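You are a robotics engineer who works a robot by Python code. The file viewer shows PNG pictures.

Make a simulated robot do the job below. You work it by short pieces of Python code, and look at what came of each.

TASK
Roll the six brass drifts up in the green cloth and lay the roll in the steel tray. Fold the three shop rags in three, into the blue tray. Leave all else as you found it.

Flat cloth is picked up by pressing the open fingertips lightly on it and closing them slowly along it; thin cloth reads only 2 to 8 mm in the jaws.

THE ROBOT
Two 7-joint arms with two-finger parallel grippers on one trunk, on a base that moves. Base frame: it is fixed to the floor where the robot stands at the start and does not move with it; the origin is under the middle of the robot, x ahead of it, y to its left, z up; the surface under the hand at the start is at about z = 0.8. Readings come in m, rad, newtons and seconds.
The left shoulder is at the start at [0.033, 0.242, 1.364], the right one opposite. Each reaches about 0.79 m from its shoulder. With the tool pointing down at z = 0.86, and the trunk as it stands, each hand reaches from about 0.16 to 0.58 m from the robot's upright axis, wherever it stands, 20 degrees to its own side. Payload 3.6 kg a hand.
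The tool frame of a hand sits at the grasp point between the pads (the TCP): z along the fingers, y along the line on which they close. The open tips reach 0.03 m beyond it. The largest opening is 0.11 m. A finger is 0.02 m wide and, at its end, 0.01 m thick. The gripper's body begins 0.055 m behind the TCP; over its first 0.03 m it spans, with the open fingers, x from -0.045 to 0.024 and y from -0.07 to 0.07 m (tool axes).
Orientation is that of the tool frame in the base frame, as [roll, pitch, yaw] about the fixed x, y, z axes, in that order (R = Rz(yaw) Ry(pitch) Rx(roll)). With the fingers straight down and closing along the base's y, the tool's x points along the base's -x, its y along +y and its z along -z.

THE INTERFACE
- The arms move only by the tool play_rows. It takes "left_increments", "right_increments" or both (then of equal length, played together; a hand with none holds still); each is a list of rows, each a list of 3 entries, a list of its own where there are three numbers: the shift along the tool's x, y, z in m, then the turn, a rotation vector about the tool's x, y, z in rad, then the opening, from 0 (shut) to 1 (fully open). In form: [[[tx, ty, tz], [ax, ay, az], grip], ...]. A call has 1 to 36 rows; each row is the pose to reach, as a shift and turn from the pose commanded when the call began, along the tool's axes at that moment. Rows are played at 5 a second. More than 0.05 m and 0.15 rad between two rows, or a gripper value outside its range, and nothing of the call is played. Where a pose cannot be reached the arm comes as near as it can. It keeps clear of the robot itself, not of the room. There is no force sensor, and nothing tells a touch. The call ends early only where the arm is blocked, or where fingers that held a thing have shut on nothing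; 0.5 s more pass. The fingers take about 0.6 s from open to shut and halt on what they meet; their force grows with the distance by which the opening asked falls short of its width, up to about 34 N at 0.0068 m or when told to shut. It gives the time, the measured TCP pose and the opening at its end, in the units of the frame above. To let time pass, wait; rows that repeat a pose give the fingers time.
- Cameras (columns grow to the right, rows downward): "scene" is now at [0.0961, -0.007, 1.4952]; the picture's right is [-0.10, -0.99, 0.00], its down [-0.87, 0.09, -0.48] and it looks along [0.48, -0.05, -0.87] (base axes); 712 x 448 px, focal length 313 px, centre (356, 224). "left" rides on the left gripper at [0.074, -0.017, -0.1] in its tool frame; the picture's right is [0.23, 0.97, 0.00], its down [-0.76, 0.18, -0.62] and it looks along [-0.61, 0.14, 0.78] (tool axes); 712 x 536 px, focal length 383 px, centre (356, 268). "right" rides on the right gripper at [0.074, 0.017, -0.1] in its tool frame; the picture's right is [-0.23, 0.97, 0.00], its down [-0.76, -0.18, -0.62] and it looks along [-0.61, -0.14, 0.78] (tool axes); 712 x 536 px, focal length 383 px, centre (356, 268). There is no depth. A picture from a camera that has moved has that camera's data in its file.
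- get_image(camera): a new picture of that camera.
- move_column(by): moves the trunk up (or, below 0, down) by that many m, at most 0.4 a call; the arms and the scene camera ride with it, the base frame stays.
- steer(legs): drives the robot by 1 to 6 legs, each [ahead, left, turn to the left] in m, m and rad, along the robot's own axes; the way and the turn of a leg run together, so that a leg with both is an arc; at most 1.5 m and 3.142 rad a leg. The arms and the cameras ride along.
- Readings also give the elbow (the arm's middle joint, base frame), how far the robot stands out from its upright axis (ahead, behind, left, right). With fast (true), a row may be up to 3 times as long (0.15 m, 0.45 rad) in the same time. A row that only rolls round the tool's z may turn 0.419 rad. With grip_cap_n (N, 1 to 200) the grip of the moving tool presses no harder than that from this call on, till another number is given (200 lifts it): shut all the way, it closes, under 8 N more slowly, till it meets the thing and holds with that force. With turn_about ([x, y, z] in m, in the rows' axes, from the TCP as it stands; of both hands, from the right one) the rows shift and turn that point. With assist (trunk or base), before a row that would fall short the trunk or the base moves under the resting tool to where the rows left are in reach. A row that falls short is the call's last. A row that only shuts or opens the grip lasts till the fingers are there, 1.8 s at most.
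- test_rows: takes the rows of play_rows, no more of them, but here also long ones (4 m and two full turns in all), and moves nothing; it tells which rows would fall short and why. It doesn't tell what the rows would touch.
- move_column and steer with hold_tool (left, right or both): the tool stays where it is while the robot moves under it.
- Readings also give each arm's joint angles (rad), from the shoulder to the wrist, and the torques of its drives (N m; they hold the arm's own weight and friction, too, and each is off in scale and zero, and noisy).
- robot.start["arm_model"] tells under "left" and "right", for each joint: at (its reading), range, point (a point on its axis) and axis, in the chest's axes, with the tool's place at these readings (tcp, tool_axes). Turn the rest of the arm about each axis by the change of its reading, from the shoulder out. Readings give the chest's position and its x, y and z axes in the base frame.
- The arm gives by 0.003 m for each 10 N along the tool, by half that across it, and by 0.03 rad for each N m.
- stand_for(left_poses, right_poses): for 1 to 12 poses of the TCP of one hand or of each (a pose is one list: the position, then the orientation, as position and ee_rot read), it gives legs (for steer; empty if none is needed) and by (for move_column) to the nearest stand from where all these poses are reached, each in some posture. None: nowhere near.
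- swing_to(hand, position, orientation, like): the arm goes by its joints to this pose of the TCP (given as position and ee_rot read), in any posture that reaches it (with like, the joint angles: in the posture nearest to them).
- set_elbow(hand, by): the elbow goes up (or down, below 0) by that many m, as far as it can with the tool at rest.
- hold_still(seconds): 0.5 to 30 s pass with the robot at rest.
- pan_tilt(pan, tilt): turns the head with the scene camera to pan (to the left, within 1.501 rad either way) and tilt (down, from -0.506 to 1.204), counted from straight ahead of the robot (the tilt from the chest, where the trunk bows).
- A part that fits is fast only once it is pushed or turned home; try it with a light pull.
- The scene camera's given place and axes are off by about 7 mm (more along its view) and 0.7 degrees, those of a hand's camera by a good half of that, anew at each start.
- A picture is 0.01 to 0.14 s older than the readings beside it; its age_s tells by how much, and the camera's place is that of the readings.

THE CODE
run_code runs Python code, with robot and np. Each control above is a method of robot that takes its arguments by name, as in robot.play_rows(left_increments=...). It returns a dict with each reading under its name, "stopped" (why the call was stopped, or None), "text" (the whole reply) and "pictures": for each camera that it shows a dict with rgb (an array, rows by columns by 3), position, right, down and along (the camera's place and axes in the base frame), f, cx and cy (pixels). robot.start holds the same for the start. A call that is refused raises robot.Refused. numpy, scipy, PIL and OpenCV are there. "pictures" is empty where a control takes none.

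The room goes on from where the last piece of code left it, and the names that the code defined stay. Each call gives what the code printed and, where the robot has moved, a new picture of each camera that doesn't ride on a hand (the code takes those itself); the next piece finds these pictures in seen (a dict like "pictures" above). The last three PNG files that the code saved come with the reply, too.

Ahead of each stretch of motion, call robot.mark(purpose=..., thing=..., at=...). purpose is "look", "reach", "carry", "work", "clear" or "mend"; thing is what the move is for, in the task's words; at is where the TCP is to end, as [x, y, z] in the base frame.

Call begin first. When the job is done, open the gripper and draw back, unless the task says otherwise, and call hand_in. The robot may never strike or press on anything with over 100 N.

Request:
begin()

```text
The code runs in /workdir/runs/start0.
clock: 0.0
left_position: [0.3415, 0.4252, 0.9747]
left_ee_rot: [3.138, 0.003, -3.138]
left_opening: 0.11
left_joint angles: [0.161, 1.155, -0.468, 1.845, 1.573, -1.662, 0.951]
left_joint torques: [7.78, 9.41, 6.62, 3.17, -0.09, 0.0, -0.15]
left_elbow: [0.076, 0.5221, 1.2299]
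right_position: [0.4781, -0.3151, 0.9957]
right_ee_rot: [-3.138, 0.0, 3.135]
right_opening: 0.11
right_joint angles: [0.949, 0.812, -1.141, 1.47, 1.682, -1.756, 1.136]
right_joint torques: [13.4, 3.53, 6.44, 2.29, -0.04, 0.05, 0.03]
right_elbow: [0.2261, -0.4499, 1.2309]
trunk travel left (down, up): [-0.478, 0.285]
robot x, y, heading: [0.0003, 0.0001, 0.002]
stands out: [0.54, 0.28, 0.6, 0.52]
chest position: [0.0132, 0.0001, 1.3645]
chest axes: [[0.9994, 0.0, -0.0357], [0.0, 1.0, -0.0001], [0.0357, 0.0001, 0.9994]]
head pan, tilt: [-0.103, 1.065]
at 0 s; pictures: scene
```

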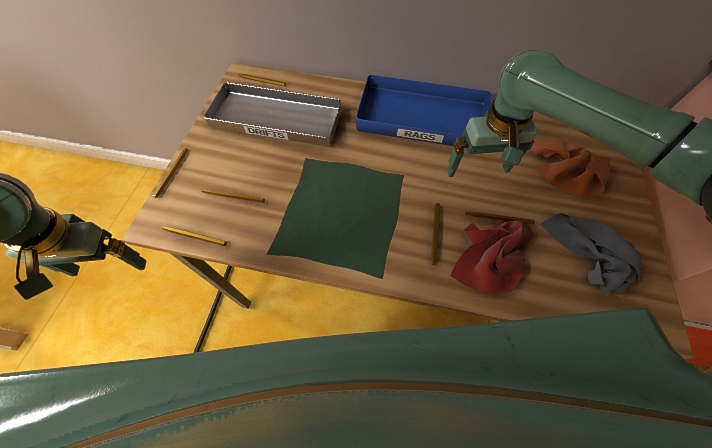

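```python
from PIL import Image
import cv2, json
print(robot.start.keys())
print(robot.start['text'] if 'text' in robot.start else '')
print(json.dumps(robot.start['arm_model'], default=lambda o:o.tolist()))
def save(p,name,scale=2,crop=None):
    im=Image.fromarray(p['rgb'] if isinstance(p,dict) else p)
    if crop: im=im.crop(crop)
    im=im.resize((int(im.width*scale),int(im.height*scale)),Image.LANCZOS); im.save(name)
P={}
for c in ['scene','left','right']:
    r=robot.get_image(camera=c); P[c]=r['pictures'][c]
    print(c,{k:v for k,v in P[c].items() if k!='rgb'})
save(P['scene'],'s.png',2.5); save(P['left'],'l.png',1.5); save(P['right'],'r.png',1.5)
print([m for m in dir(robot) if not m.startswith('_')])
```

```text
dict_keys(['stopped', 'text', 'clock', 'left_position', 'left_ee_rot', 'left_opening', 'left_joint angles', 'left_joint torques', 'left_elbow', 'right_position', 'right_ee_rot', 'right_opening', 'right_joint angles', 'right_joint torques', 'right_elbow', 'trunk travel left (down, up)', 'robot x, y, heading', 'stands out', 'chest position', 'chest axes', 'head pan, tilt', 'pictures', 'arm_model'])
clock: 0.0
left_position: [0.3415, 0.4252, 0.9747]
left_ee_rot: [3.138, 0.003, -3.138]
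left_opening: 0.11
left_joint angles: [0.161, 1.155, -0.468, 1.845, 1.573, -1.662, 0.951]
left_joint torques: [7.78, 9.41, 6.62, 3.17, -0.09, 0.0, -0.15]
left_elbow: [0.076, 0.5221, 1.2299]
right_position: [0.4781, -0.3151, 0.9957]
right_ee_rot: [-3.138, 0.0, 3.135]
right_opening: 0.11
right_joint angles: [0.949, 0.812, -1.141, 1.47, 1.682, -1.756, 1.136]
right_joint torques: [13.4, 3.53, 6.44, 2.29, -0.04, 0.05, 0.03]
right_elbow: [0.2261, -0.4499, 1.2309]
trunk travel left (down, up): [-0.478, 0.285]
robot x, y, heading: [0.0003, 0.0001, 0.002]
stands out: [0.54, 0.28, 0.6, 0.52]
chest position: [0.0132, 0.0001, 1.3645]
chest axes: [[0.9994, 0.0, -0.0357], [0.0, 1.0, -0.0001], [0.0357, 0.0001, 0.9994]]
head pan, tilt: [-0.103, 1.065]
{"left": {"at": [0.1597, 1.15593, -0.46792, 1.84551, 1.57341, -1.66225, 0.95033], "range": [[-1.15192, 2.96706], [-0.40143, 2.56563], [-2.56563, 2.56563], [0.03491, 2.51327], [-2.86234, 2.86234], [-2.86234, 2.86234], [-3.00197, 3.00197]], "point": [[0.0195, 0.1736, 0.0003], [0.0195, 0.2416, 0.0003], [0.0255, 0.3273, -0.037], [0.0672, 0.5219, -0.1316], [0.1588, 0.5071, -0.1584], [0.3339, 0.4243, -0.1873], [0.3361, 0.4245, -0.2423]], "axis": [[0.0, -1.0, -0.0001], [0.9872, 0.0, 0.1594], [-0.0642, -0.9152, 0.3978], [-0.3151, -0.3597, -0.8783], [-0.894, 0.4232, 0.1474], [-0.7224, -0.5077, 0.4695], [-0.0403, -0.0038, 0.9992]], "slides": [false, false, false, false, false, false, false], "tcp": [0.3416, 0.425, -0.3772], "tool_axes": [[-0.9992, -0.0033, -0.0403], [-0.0034, 1.0, 0.0036], [0.0403, 0.0038, -0.9992]]}, "right": {"at": [0.95016, 0.81088, -1.14075, 1.46957, 1.6825, -1.7558, 1.13586], "range": [[-1.15192, 2.96706], [-0.40143, 2.56563], [-2.56563, 2.56563], [0.03491, 2.51327], [-2.86234, 2.86234], [-2.86234, 2.86234], [-3.00197, 3.00197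]], "point": [[0.0195, -0.1738, 0.0002], [0.0195, -0.2418, 0.0002], [0.072, -0.3096, -0.0372], [0.2171, -0.4497, -0.126], [0.3076, -0.4219, -0.1452], [0.4704, -0.3143, -0.1616], [0.4725, -0.3145, -0.2166]], "axis": [[0.0, -1.0, -0.0001], [-0.5813, 0.0, -0.8137], [0.5605, -0.7249, -0.4004], [0.2823, -0.2873, 0.9153], [0.8312, 0.5496, -0.0839], [0.8006, -0.3725, -0.4694], [0.0369, -0.0043, -0.9993]], "slides": [false, false, false, false, false, false, false], "tcp": [0.4774, -0.3151, -0.3515], "tool_axes": [[-0.9993, 0.0071, -0.0369], [0.0072, 1.0, -0.004], [0.0369, -0.0043, -0.9993]]}}
scene {'position': array([ 0.0961, -0.007 ,  1.4952]), 'right': array([-1.027e-01, -9.947e-01,  1.000e-04]), 'down': array([-0.8703,  0.0898, -0.4843]), 'along': array([ 0.4817, -0.0498, -0.8749]), 'f': 313.2, 'cx': 356.0, 'cy': 224.0, 'age_s': 0.119}
left {'position': array([0.2683, 0.4072, 1.0746]), 'right': array([-0.2312,  0.9729,  0.0021]), 'down': array([0.7584, 0.1789, 0.6268]), 'along': array([ 0.6094,  0.1466, -0.7793]), 'f': 382.9, 'cx': 356.0, 'cy': 268.0, 'age_s': 0.108}
right {'position': array([ 0.4051, -0.2962,  1.0966]), 'right': array([ 0.2334,  0.9724, -0.0046]), 'down': array([ 0.7601, -0.1795,  0.6244]), 'along': array([ 0.6063, -0.1493, -0.781 ]), 'f': 382.9, 'cx': 356.0, 'cy': 268.0, 'age_s': 0.09}
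['Refused', 'start']
at 0 s; pictures: s.png, l.png, r.png
```

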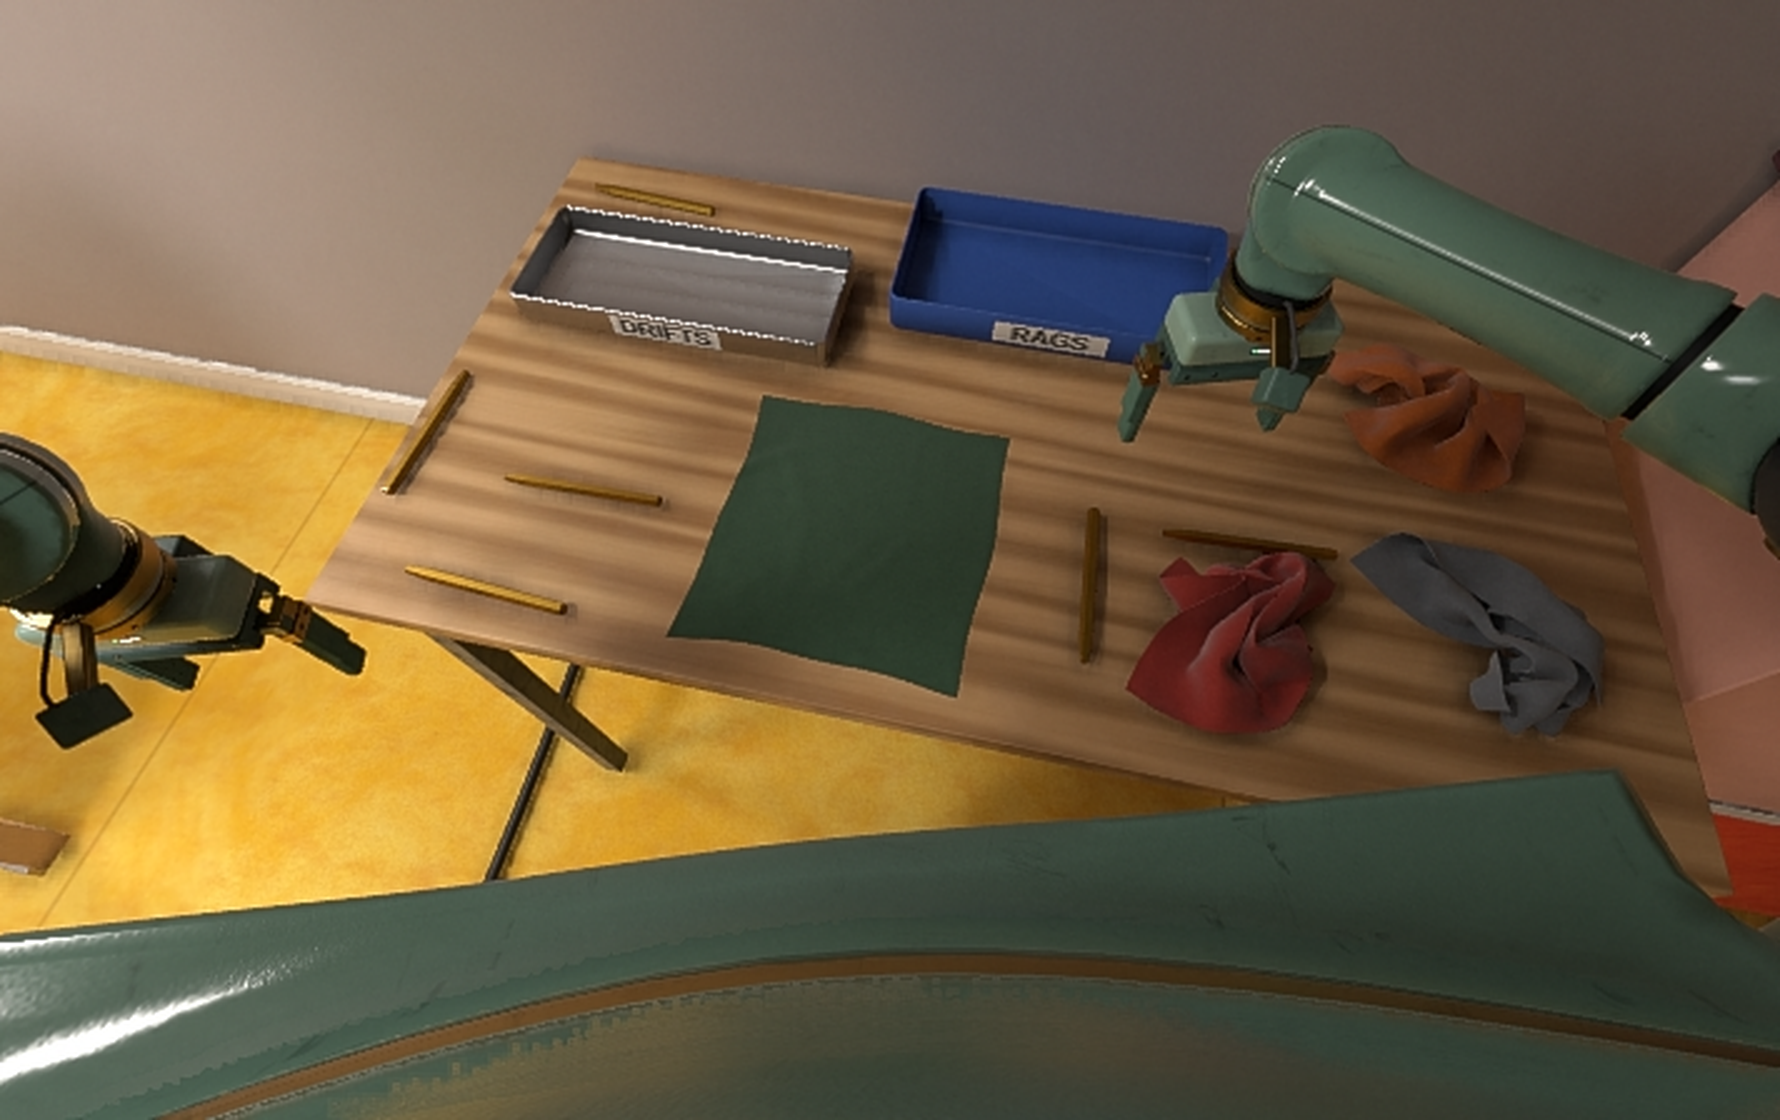

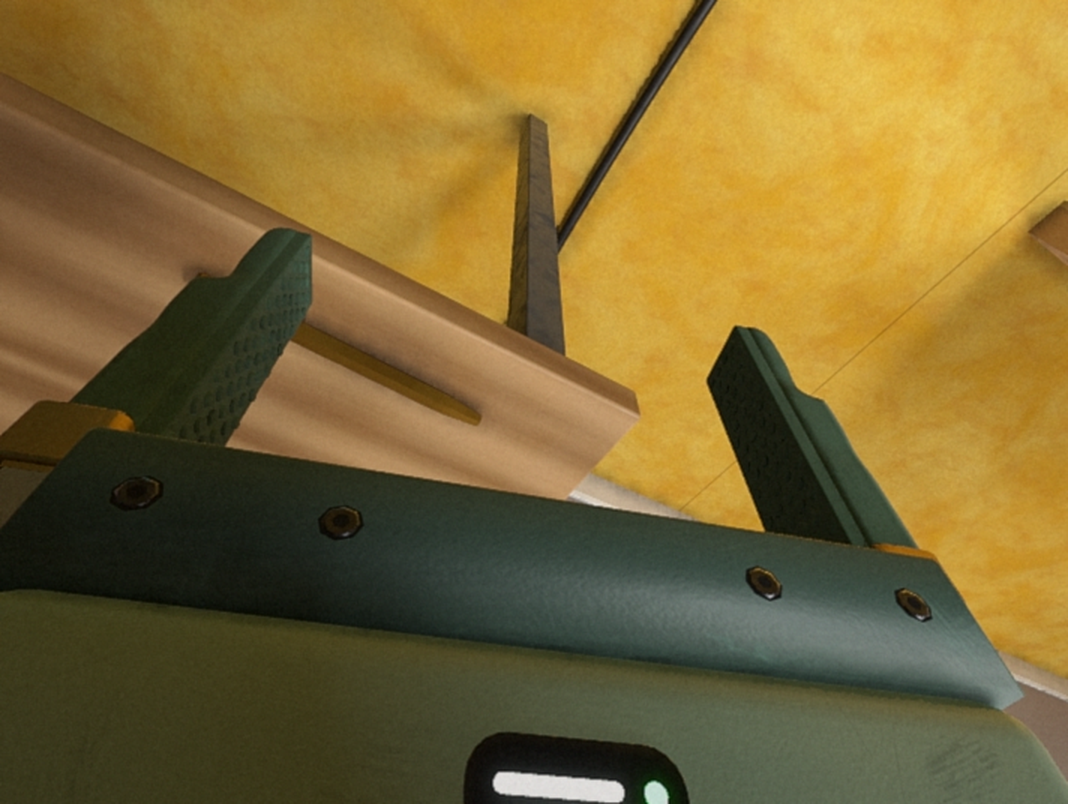

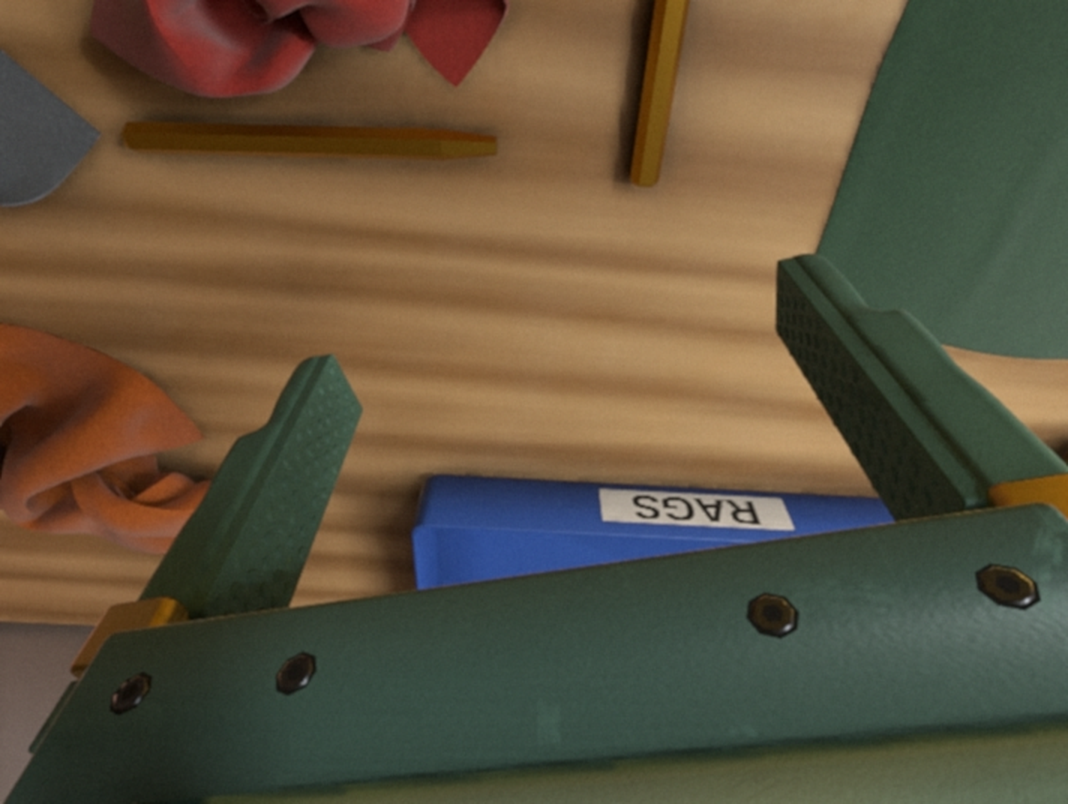

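```python
from PIL import ImageDraw
def ray(p,u,v):
    d=np.array(p['along'])+np.array(p['right'])*(u-p['cx'])/p['f']+np.array(p['down'])*(v-p['cy'])/p['f']
    return np.array(p['position']),d/np.linalg.norm(d)
def onz(p,u,v,z):
    o,d=ray(p,u,v); return o+d*(z-o[2])/d[2]
def proj(p,X):
    X=np.asarray(X,float)-p['position']
    a=X@p['along']
    return np.stack([p['cx']+p['f']*(X@p['right'])/a,p['cy']+p['f']*(X@p['down'])/a],-1)
def tri(*obs):
    A=np.zeros((3,3));b=np.zeros(3)
    for p,u,v in obs:
        o,d=ray(p,u,v);M=np.eye(3)-np.outer(d,d);A+=M;b+=M@o
    X=np.linalg.solve(A,b)
    return X,[np.round(proj(p,X)-[u,v],1) for p,u,v in obs]
def ortho(p,z,x0,x1,y0,y1,res=0.001,name=None,grid=0.05):
    xs=np.arange(x1,x0,-res);ys=np.arange(y1,y0,-res)
    X,Y=np.meshgrid(xs,ys,indexing='ij')
    W=np.stack([X,Y,np.full_like(X,z)],-1)
    uv=proj(p,W).astype(np.float32)
    bad=((W-p['position'])@p['along'])<0.01
    uv[bad]=-100
    im=cv2.remap(p['rgb'],uv[...,0]-0.5,uv[...,1]-0.5,cv2.INTER_CUBIC)
    im=Image.fromarray(im)
    if grid:
        d=ImageDraw.Draw(im,'RGBA')
        for x in np.arange(np.ceil(x0/grid)*grid,x1,grid):
            r=(x1-x)/res; d.line([(0,r),(im.width,r)],fill=(255,255,255,50)); d.text((2,r-10),'%.2f'%x,fill=(255,255,255,255))
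        for y in np.arange(np.ceil(y0/grid)*grid,y1,grid):
            c=(y1-y)/res; d.line([(c,0),(c,im.height)],fill=(255,255,255,50)); d.text((c+2,2),'%.2f'%y,fill=(255,255,255,255))
    if name: im.save(name)
    return im
S=P['scene'];Rr=P['right'];L=P['left']
print(tri((S,1163/2.5,533/2.5),(Rr,496/1.5,146/1.5)))
print(tri((S,1337/2.5,553/2.5),(Rr,124/1.5,135/1.5)))
print(tri((S,1351/2.5,557/2.5),(Rr,101/1.5,132/1.5)))
print(tri((S,1094/2.5,508/2.5),(Rr,645/1.5,184/1.5)))
print(tri((S,406/2.5,570/2.5),(L,481/1.5,419/1.5)))
print(tri((S,304/2.5,598/2.5),(L,639/1.5,415/1.5)))
ortho(S,0.8,0.1,0.95,-0.85,0.5,0.0008,'o.png')
```

```text
(array([ 0.47715693, -0.33107561,  0.80369151]), [array([1. , 0.7]), array([3.6, 2.6])])
(array([ 0.42661252, -0.48352109,  0.8289229 ]), [array([ 1.1, -0.4]), array([ 4. , -1.4])])
(array([ 0.42367873, -0.49860472,  0.82257942]), [array([ 0.6, -0.2]), array([ 2.1, -0.8])])
(array([ 0.51064222, -0.26455066,  0.80858254]), [array([0.6, 1. ]), array([2.4, 3.5])])
(array([0.50712945, 0.43150543, 0.80562145]), [array([1.3, 2.3]), array([1. , 6.7])])
(array([0.4919817 , 0.53287027, 0.79303144]), [array([1.9, 2.5]), array([1.6, 7.3])])
at 0 s; pictures: o.png
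```

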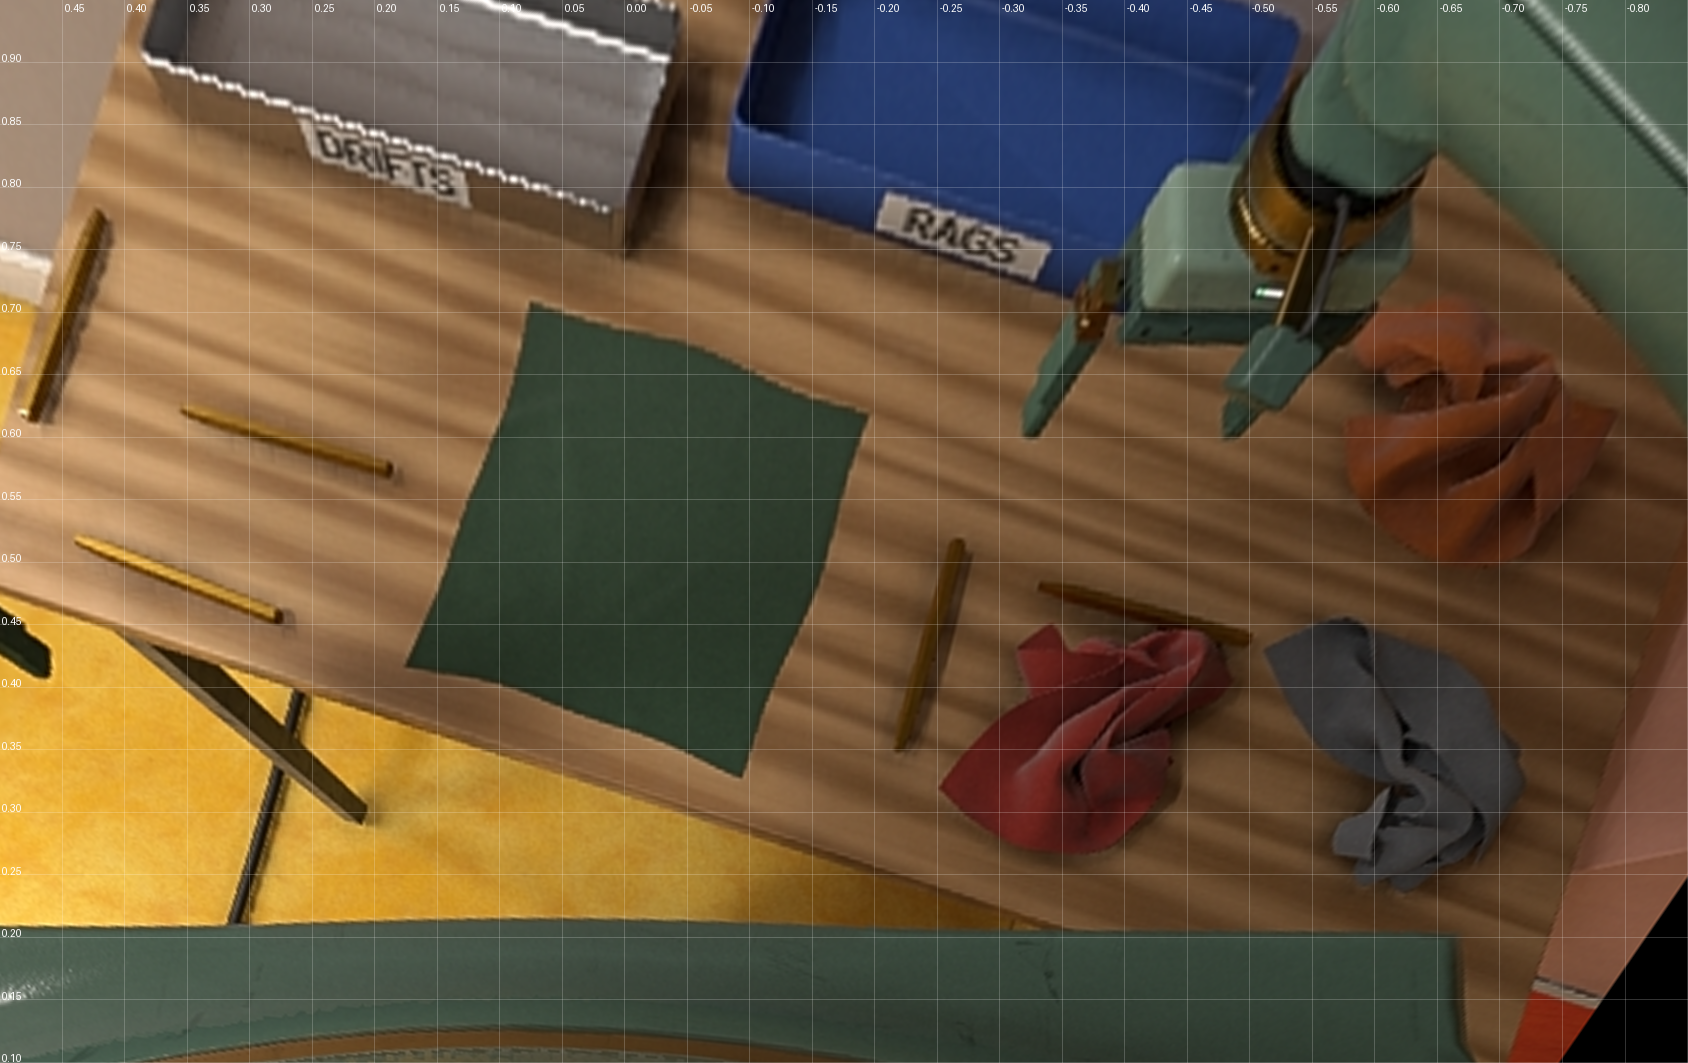

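```python
from scipy.spatial.transform import Rotation as Rot, Slerp
a=onz(S,304/2.5,598/2.5,0.8);b=onz(S,1260/2.5,797/2.5,0.8);print(a,b,np.degrees(np.arctan2(*(a-b)[:2])))
TH=-np.radians(17.8)
U=np.array([np.cos(TH),np.sin(TH),0]);V=np.array([-np.sin(TH),np.cos(TH),0]);Z=np.array([0,0,1.])
RT=np.stack([U,V,Z],1)
def W(u,v=None,z=None):
    if v is None: return np.asarray(u,float)@RT.T
    return RT@np.array([u,v,z],float)
def T(X): return np.asarray(X,float)@RT
def orthoT(p,z,u0,u1,v0,v1,res=0.001,name=None,grid=0.05,gain=1.0):
    us=np.arange(u1,u0,-res);vs=np.arange(v1,v0,-res)
    X,Y=np.meshgrid(us,vs,indexing='ij')
    Wp=W(np.stack([X,Y,np.full_like(X,z)],-1))
    uv=proj(p,Wp).astype(np.float32)
    bad=((Wp-p['position'])@p['along'])<0.01
    uv[bad]=-100
    im=cv2.remap(p['rgb'],uv[...,0]-0.5,uv[...,1]-0.5,cv2.INTER_CUBIC)
    if gain!=1: im=(255*(im/255.)**(1/gain)).astype(np.uint8)
    im=Image.fromarray(im)
    if grid:
        d=ImageDraw.Draw(im,'RGBA')
        for x in np.arange(np.ceil(u0/grid)*grid,u1,grid):
            r=(u1-x)/res; d.line([(0,r),(im.width,r)],fill=(255,255,255,45)); d.text((2,r-10),'%.2f'%x,fill=(255,255,255,255))
        for y in np.arange(np.ceil(v0/grid)*grid,v1,grid):
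            c=(v1-y)/res; d.line([(c,0),(c,im.height)],fill=(255,255,255,45)); d.text((c+2,2),'%.2f'%y,fill=(255,255,255,255))
    if name: im.save(name)
    return im
orthoT(S,0.8,0.2,1.15,-0.8,0.8,0.0009,'o.png',gain=1.3)
save(S,'s.png',6,crop=(140,50,360,260))
```

```text
[0.49560718 0.53384923 0.8       ] [ 0.21163016 -0.3423051   0.8       ] 17.958421032482132
at 0 s; pictures: o.png, s.png
```

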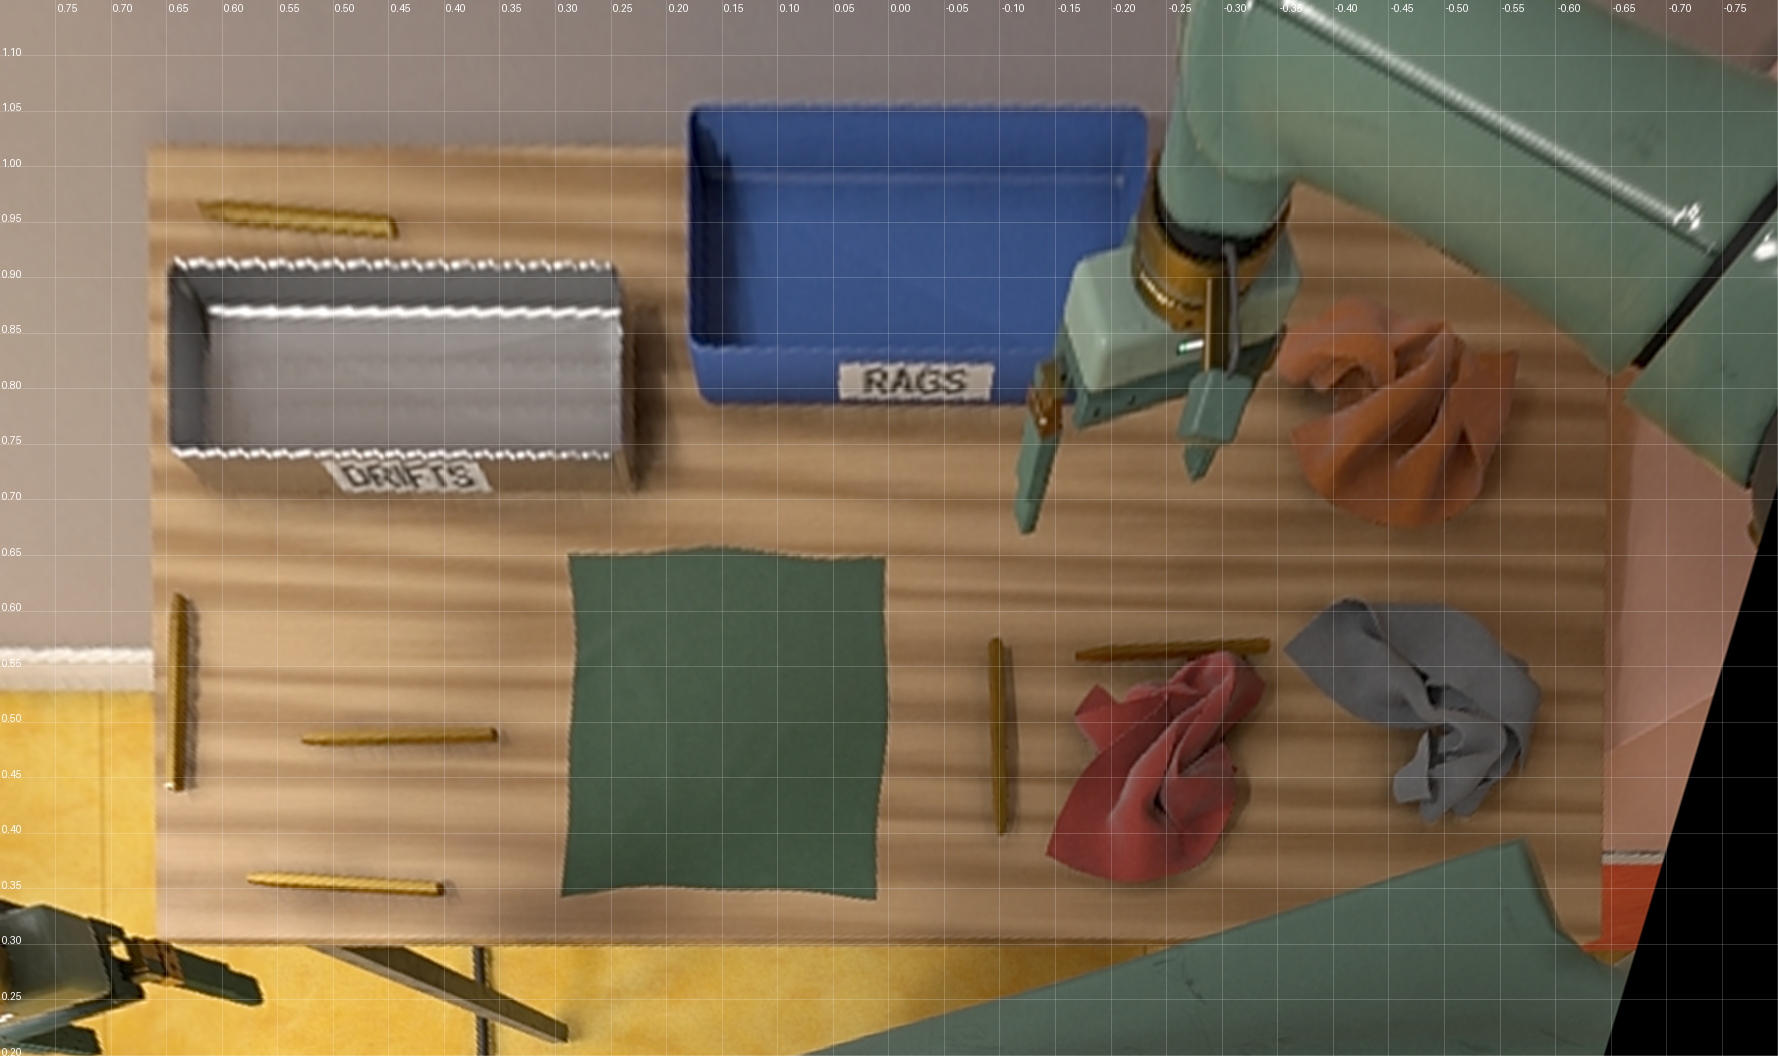

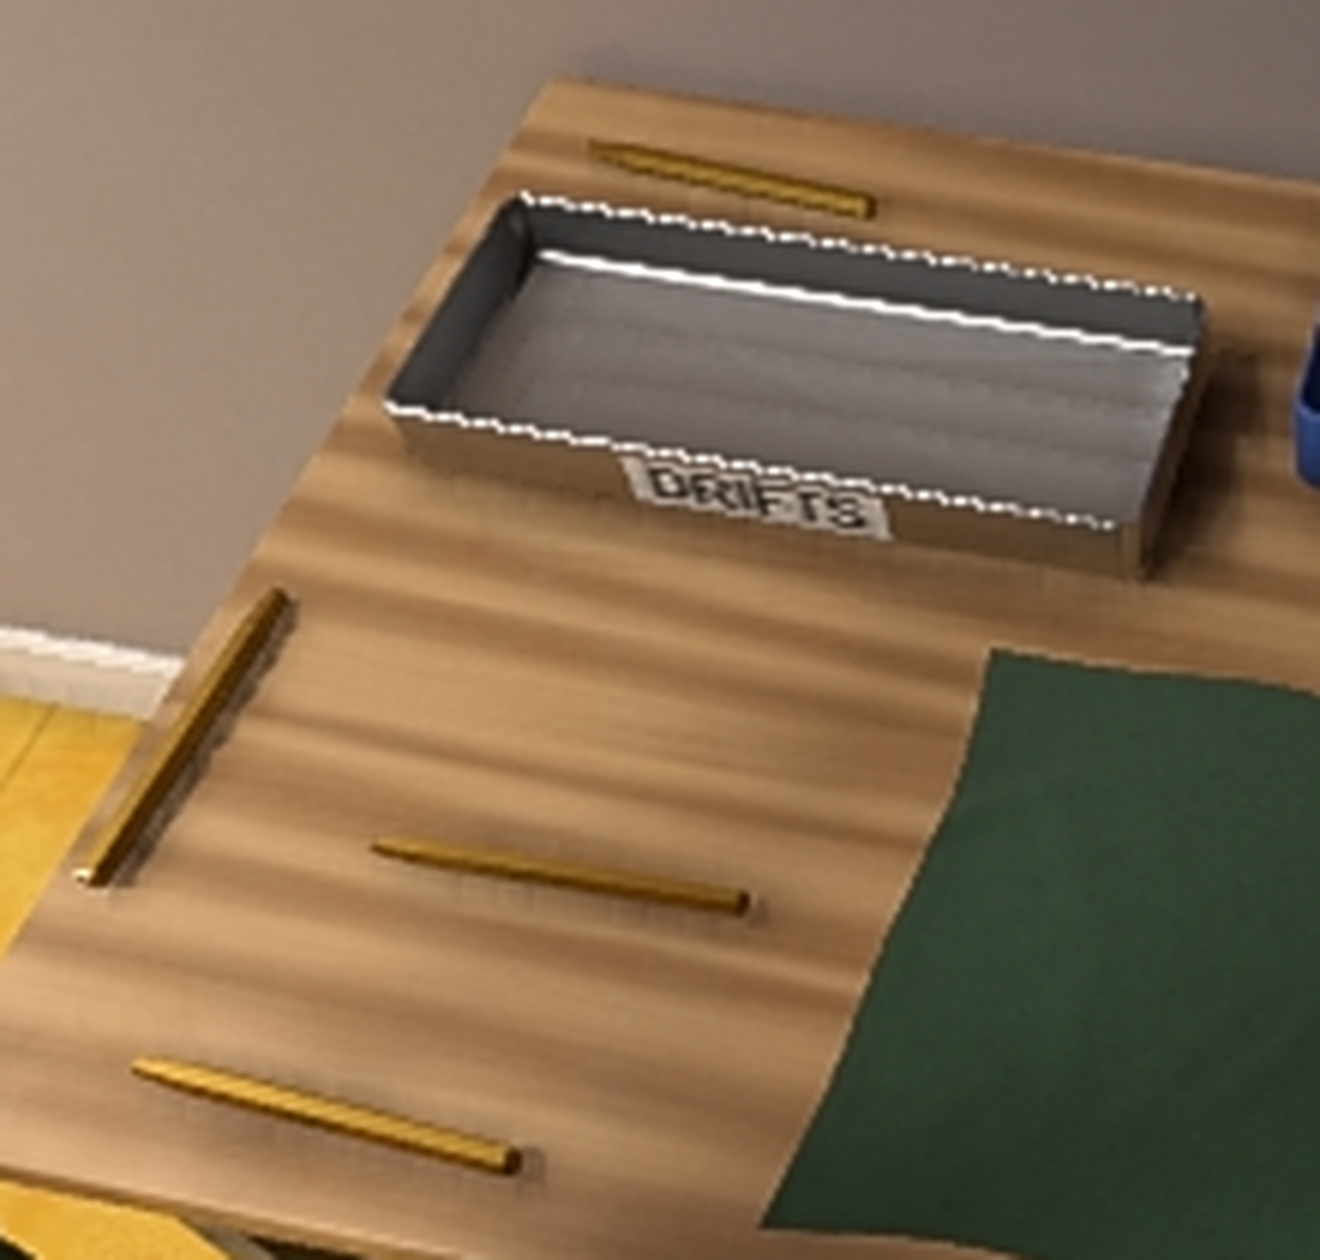

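```python
def Rdown(yaw=0.,tx=0.,ty=0.):
    # tool pointing down, in table frame; yaw=0: tool x=-U, y=+V. tx: tilt about table V (hand body leans to +u), ty: about table U
    R0=np.stack([-U,V,-Z],1)
    return Rot.from_rotvec(V*np.radians(tx)).as_matrix()@Rot.from_rotvec(U*np.radians(ty)).as_matrix()@Rot.from_rotvec(Z*np.radians(yaw)).as_matrix()@R0
def pose6(p,R): return [float(x) for x in list(p)+list(Rot.from_matrix(R).as_euler('xyz'))]
for nm,uv in [('base l',(5,135)),('base r',(165,166)),('right wall',(686,323)),('right wall2',(711,327)),('left thing',(27,334)),('left thing',(17,349)),('leg',(248,307))]:
    print(nm,T(onz(S,*uv,0)).round(3))
def sf(l=None,r=None):
    kw={}
    if l: kw['left_poses']=l
    if r: kw['right_poses']=r
    x=robot.stand_for(**kw); return x['text']
zt=0.832
D={1:(0.352,0.487),2:(0.485,0.44),3:(0.527,0.637),4:(0.945,0.53),5:(0.487,-0.098),6:(0.56,-0.258)}
print(sf([pose6(W(*D[4],zt),Rdown(-90))]))
print(sf([pose6(W(*D[4],zt),Rdown(90))]))
print(sf([pose6(W(*D[4],zt),Rdown(-90,-20))]))
print(sf([pose6(W(*D[3],zt),Rdown(0))]))
print(sf([pose6(W(*D[1],zt),Rdown(-90)),pose6(W(*D[2],zt),Rdown(-90)),pose6(W(*D[3],zt),Rdown(0)),pose6(W(0.42,0.15,zt),Rdown(-90))],[pose6(W(*D[5],zt),Rdown(0)),pose6(W(*D[6],zt),Rdown(90)),pose6(W(0.42,0.15,zt),Rdown(90))]))
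print(sf([pose6(W(0.79,0.42,zt+0.02),Rdown(-90))]))
```

```text
base l [1.079 2.553 0.   ]
base r [1.058 1.413 0.   ]
right wall [ 0.705 -1.415  0.   ]
right wall2 [ 0.71  -1.522  0.   ]
left thing [0.031 1.545 0.   ]
left thing [-0.034  1.544  0.   ]
leg [0.356 0.603 0.   ]
legs: [[0.825, 0.6, 0.0], [0.0, 0.0, -1.047]]
by: -0.2
legs: [[0.825, 0.6, 0.0], [0.0, 0.0, -1.047]]
by: -0.2
legs: [[0.225, 0.15, 0.0], [0.0, 0.0, -1.047]]
by: -0.2
legs: [[0.225, 0.075, 0.0]]
by: -0.2
legs: [[0.225, 0.15, 0.0]]
by: -0.1
legs: [[0.225, 0.0, 0.0], [0.0, 0.0, -0.524]]
by: -0.2
at 0 s; pictures: scene
```

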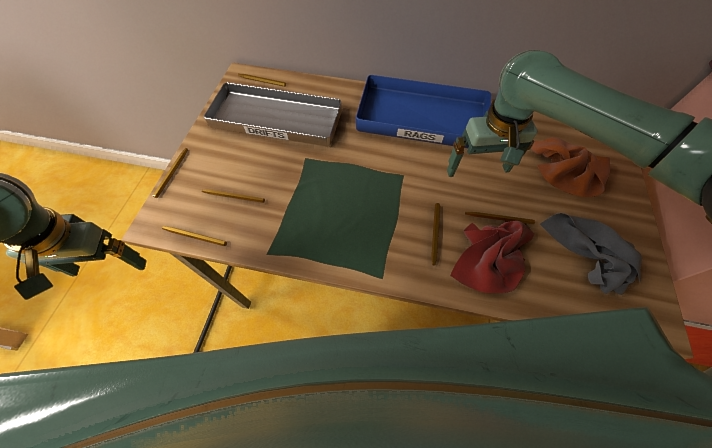

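```python
ST=dict(robot.start)
CMD={}
def meas(h,st=None):
    st=st or ST
    return np.array(st[h+'_position']),Rot.from_euler('xyz',st[h+'_ee_rot']).as_matrix(),st[h+'_opening']
def sync(h=None):
    for k in ([h] if h else ['left','right']):
        p,R,o=meas(k); g=CMD[k][2] if k in CMD else 1.0
        CMD[k]=[p,R,g]
sync()
def torows(h,poses,base=None):
    p0,R0,_=base or CMD[h]
    return [[[float(x) for x in R0.T@(p-p0)],[float(x) for x in Rot.from_matrix(R0.T@R).as_rotvec()],float(np.clip(g,0,1))] for p,R,g in poses]
for z in [0.95,0.8,0.7]:
    poses=[(np.array([x,0.0,z]),Rot.from_euler('xyz',[np.pi,0,np.pi]).as_matrix(),1) for x in np.arange(0.35,0.0,-0.025)]
    r=robot.test_rows(left_increments=torows('left',poses)); print(z,r['text'])
print(r.keys())
```

```text
0.95 left hand would fall short: row 7, 8, 9, 10, 11, 12, 13, 14 (row 7: the arm would meet the robot's body; short by 0.009 m and 0.0 rad; no clear posture reaches the last pose from here; it does with the base -0.141 m ahead and 0.141 to the left; with assist the robot looks for a place from which the rows are in reach)
0.8 left hand would fall short: row 9, 10, 11, 12, 13, 14 (row 9: the arm would meet the robot's body; short by 0.004 m and 0.0 rad; no clear posture reaches the last pose from here; it does with the base 0.2 m ahead and 0.0 to the left; with assist the robot looks for a place from which the rows are in reach)
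0.7 left hand would fall short: row 1, 2, 3, 7, 8, 9, 10, 11, 12, 13, 14 (row 1: the arm would meet the robot's body; short by 0.03 m and 0.0 rad; no clear posture reaches the last pose from here; it does with the base -0.141 m ahead and -0.141 to the left; with assist the robot looks for a place from which the rows are in reach)
dict_keys(['stopped', 'text', 'left hand would fall short', 'pictures'])
at 0 s; pictures: scene
```

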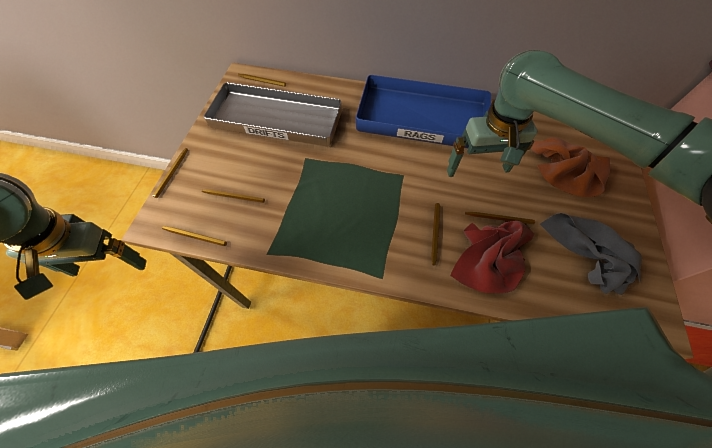

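```python
def upd(r):
    global ST
    for k,v in r.items():
        if k not in('pictures','text'): ST[k]=v
    if r.get('stopped'): print('STOPPED:',r['stopped'])
    return r
def status():
    for h in ['left','right']:
        p,R,o=meas(h); print(h,'T',T(p).round(4),'open',o,'err',(T(p-CMD[h][0])*1000).round(1),'ang',round(float(np.linalg.norm(Rot.from_matrix(CMD[h][1].T@R).as_rotvec())),3),'q',ST[h+'_joint angles'])
    b=ST['robot x, y, heading']; print('base T',T([b[0],b[1],0]).round(3)[:2],'head',round(np.degrees(b[2]-TH),1),'chest',T(ST['chest position']).round(3),'t',ST['clock'])
def pic(c):
    return robot.get_image(camera=c)['pictures'][c]
tgt=W(0.04,0.15,0)
robot.mark(purpose='reach',thing='brass drifts',at=[float(x) for x in W(0.352,0.487,0.83)])
r=upd(robot.steer(legs=[[float(tgt[0]),float(tgt[1]),float(TH)]]))
print(r['text']); sync(); status()
S0=S; S1=pic('scene')
orthoT(S1,0.8,0.2,1.15,-0.8,0.8,0.0009,'o.png',gain=1.3)
```

```text
clock: 2.1
left_position: [0.5556, 0.4207, 0.9753]
left_ee_rot: [3.138, 0.005, 2.84]
left_opening: 0.11
left_joint angles: [0.159, 1.155, -0.468, 1.845, 1.574, -1.662, 0.949]
left_joint torques: [7.51, 9.49, 6.52, 3.18, -0.12, 0.01, -0.02]
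left_elbow: [0.3319, 0.5931, 1.2301]
right_position: [0.463, -0.3262, 0.9957]
right_ee_rot: [-3.138, 0.002, 2.829]
right_opening: 0.11
right_joint angles: [0.949, 0.812, -1.141, 1.47, 1.682, -1.756, 1.136]
right_joint torques: [13.29, 3.39, 6.43, 2.35, -0.07, 0.13, -0.07]
right_elbow: [0.1822, -0.3781, 1.231]
trunk travel left (down, up): [-0.478, 0.285]
robot x, y, heading: [0.1023, 0.1188, -0.308]
stands out: [0.53, 0.31, 0.6, 0.52]
chest position: [0.1143, 0.114, 1.3644]
chest axes: [[0.9529, -0.3011, -0.0354], [0.3013, 0.9535, 0.0004], [0.0336, -0.0111, 0.9994]]
head pan, tilt: [-0.103, 1.065]
left T [0.4004 0.5704 0.9753] open 0.11 err [0. 0. 0.] ang 0.0 q [0.159, 1.155, -0.468, 1.845, 1.574, -1.662, 0.949]
right T [ 0.5406 -0.169   0.9957] open 0.11 err [0. 0. 0.] ang 0.0 q [0.949, 0.812, -1.141, 1.47, 1.682, -1.756, 1.136]
base T [0.061 0.144] head 0.2 chest [0.074 0.143 1.364] t 2.1
at 2 s; pictures: scene, o.png
```

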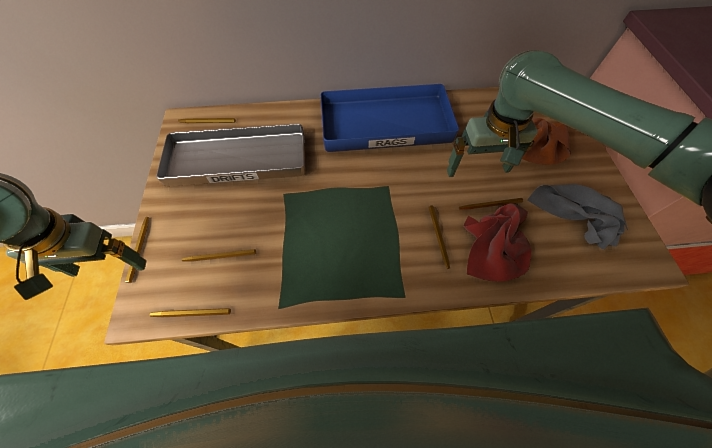

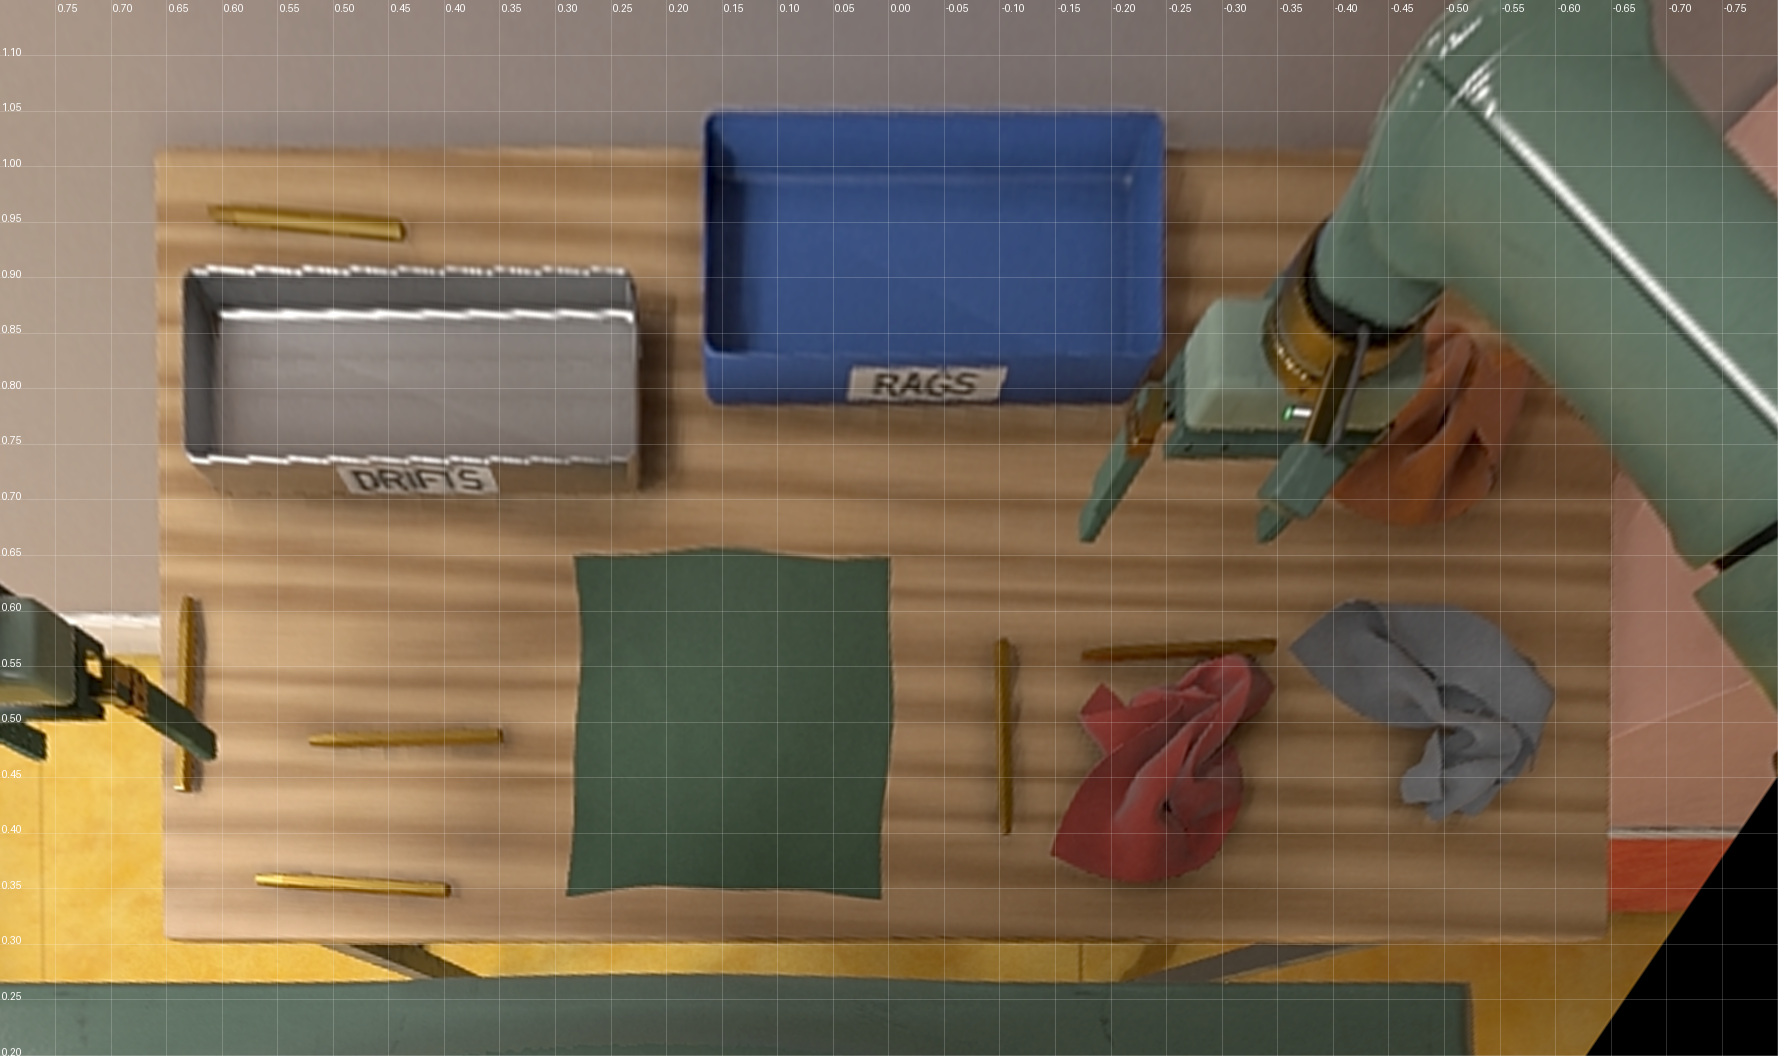

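```python
L1=pic('left');R1=pic('right')
save(L1,'l.png',2); save(R1,'r.png',2); save(S1,'s.png',2.5)
for p in (L1,R1,S1): print({k:v for k,v in p.items() if k!='rgb'})
```

```text
{'position': array([0.4805, 0.4257, 1.075 ]), 'right': array([0.0726, 0.9974, 0.0025]), 'down': array([ 0.7767, -0.0581,  0.6272]), 'along': array([ 0.6256, -0.0436, -0.7789]), 'f': 382.9, 'cx': 356.0, 'cy': 268.0, 'age_s': 0.09}
{'position': array([ 0.3987, -0.2863,  1.0965]), 'right': array([ 0.5155,  0.8569, -0.0045]), 'down': array([ 0.6705, -0.4002,  0.6246]), 'along': array([ 0.5335, -0.3251, -0.7808]), 'f': 382.9, 'cx': 356.0, 'cy': 268.0, 'age_s': 0.106}
{'position': array([0.1912, 0.0823, 1.4952]), 'right': array([-3.976e-01, -9.176e-01, -4.000e-04]), 'down': array([-0.8026,  0.348 , -0.4845]), 'along': array([ 0.4447, -0.1923, -0.8748]), 'f': 313.2, 'cx': 356.0, 'cy': 224.0, 'age_s': 0.101}
at 2 s; pictures: l.png, r.png, s.png
```

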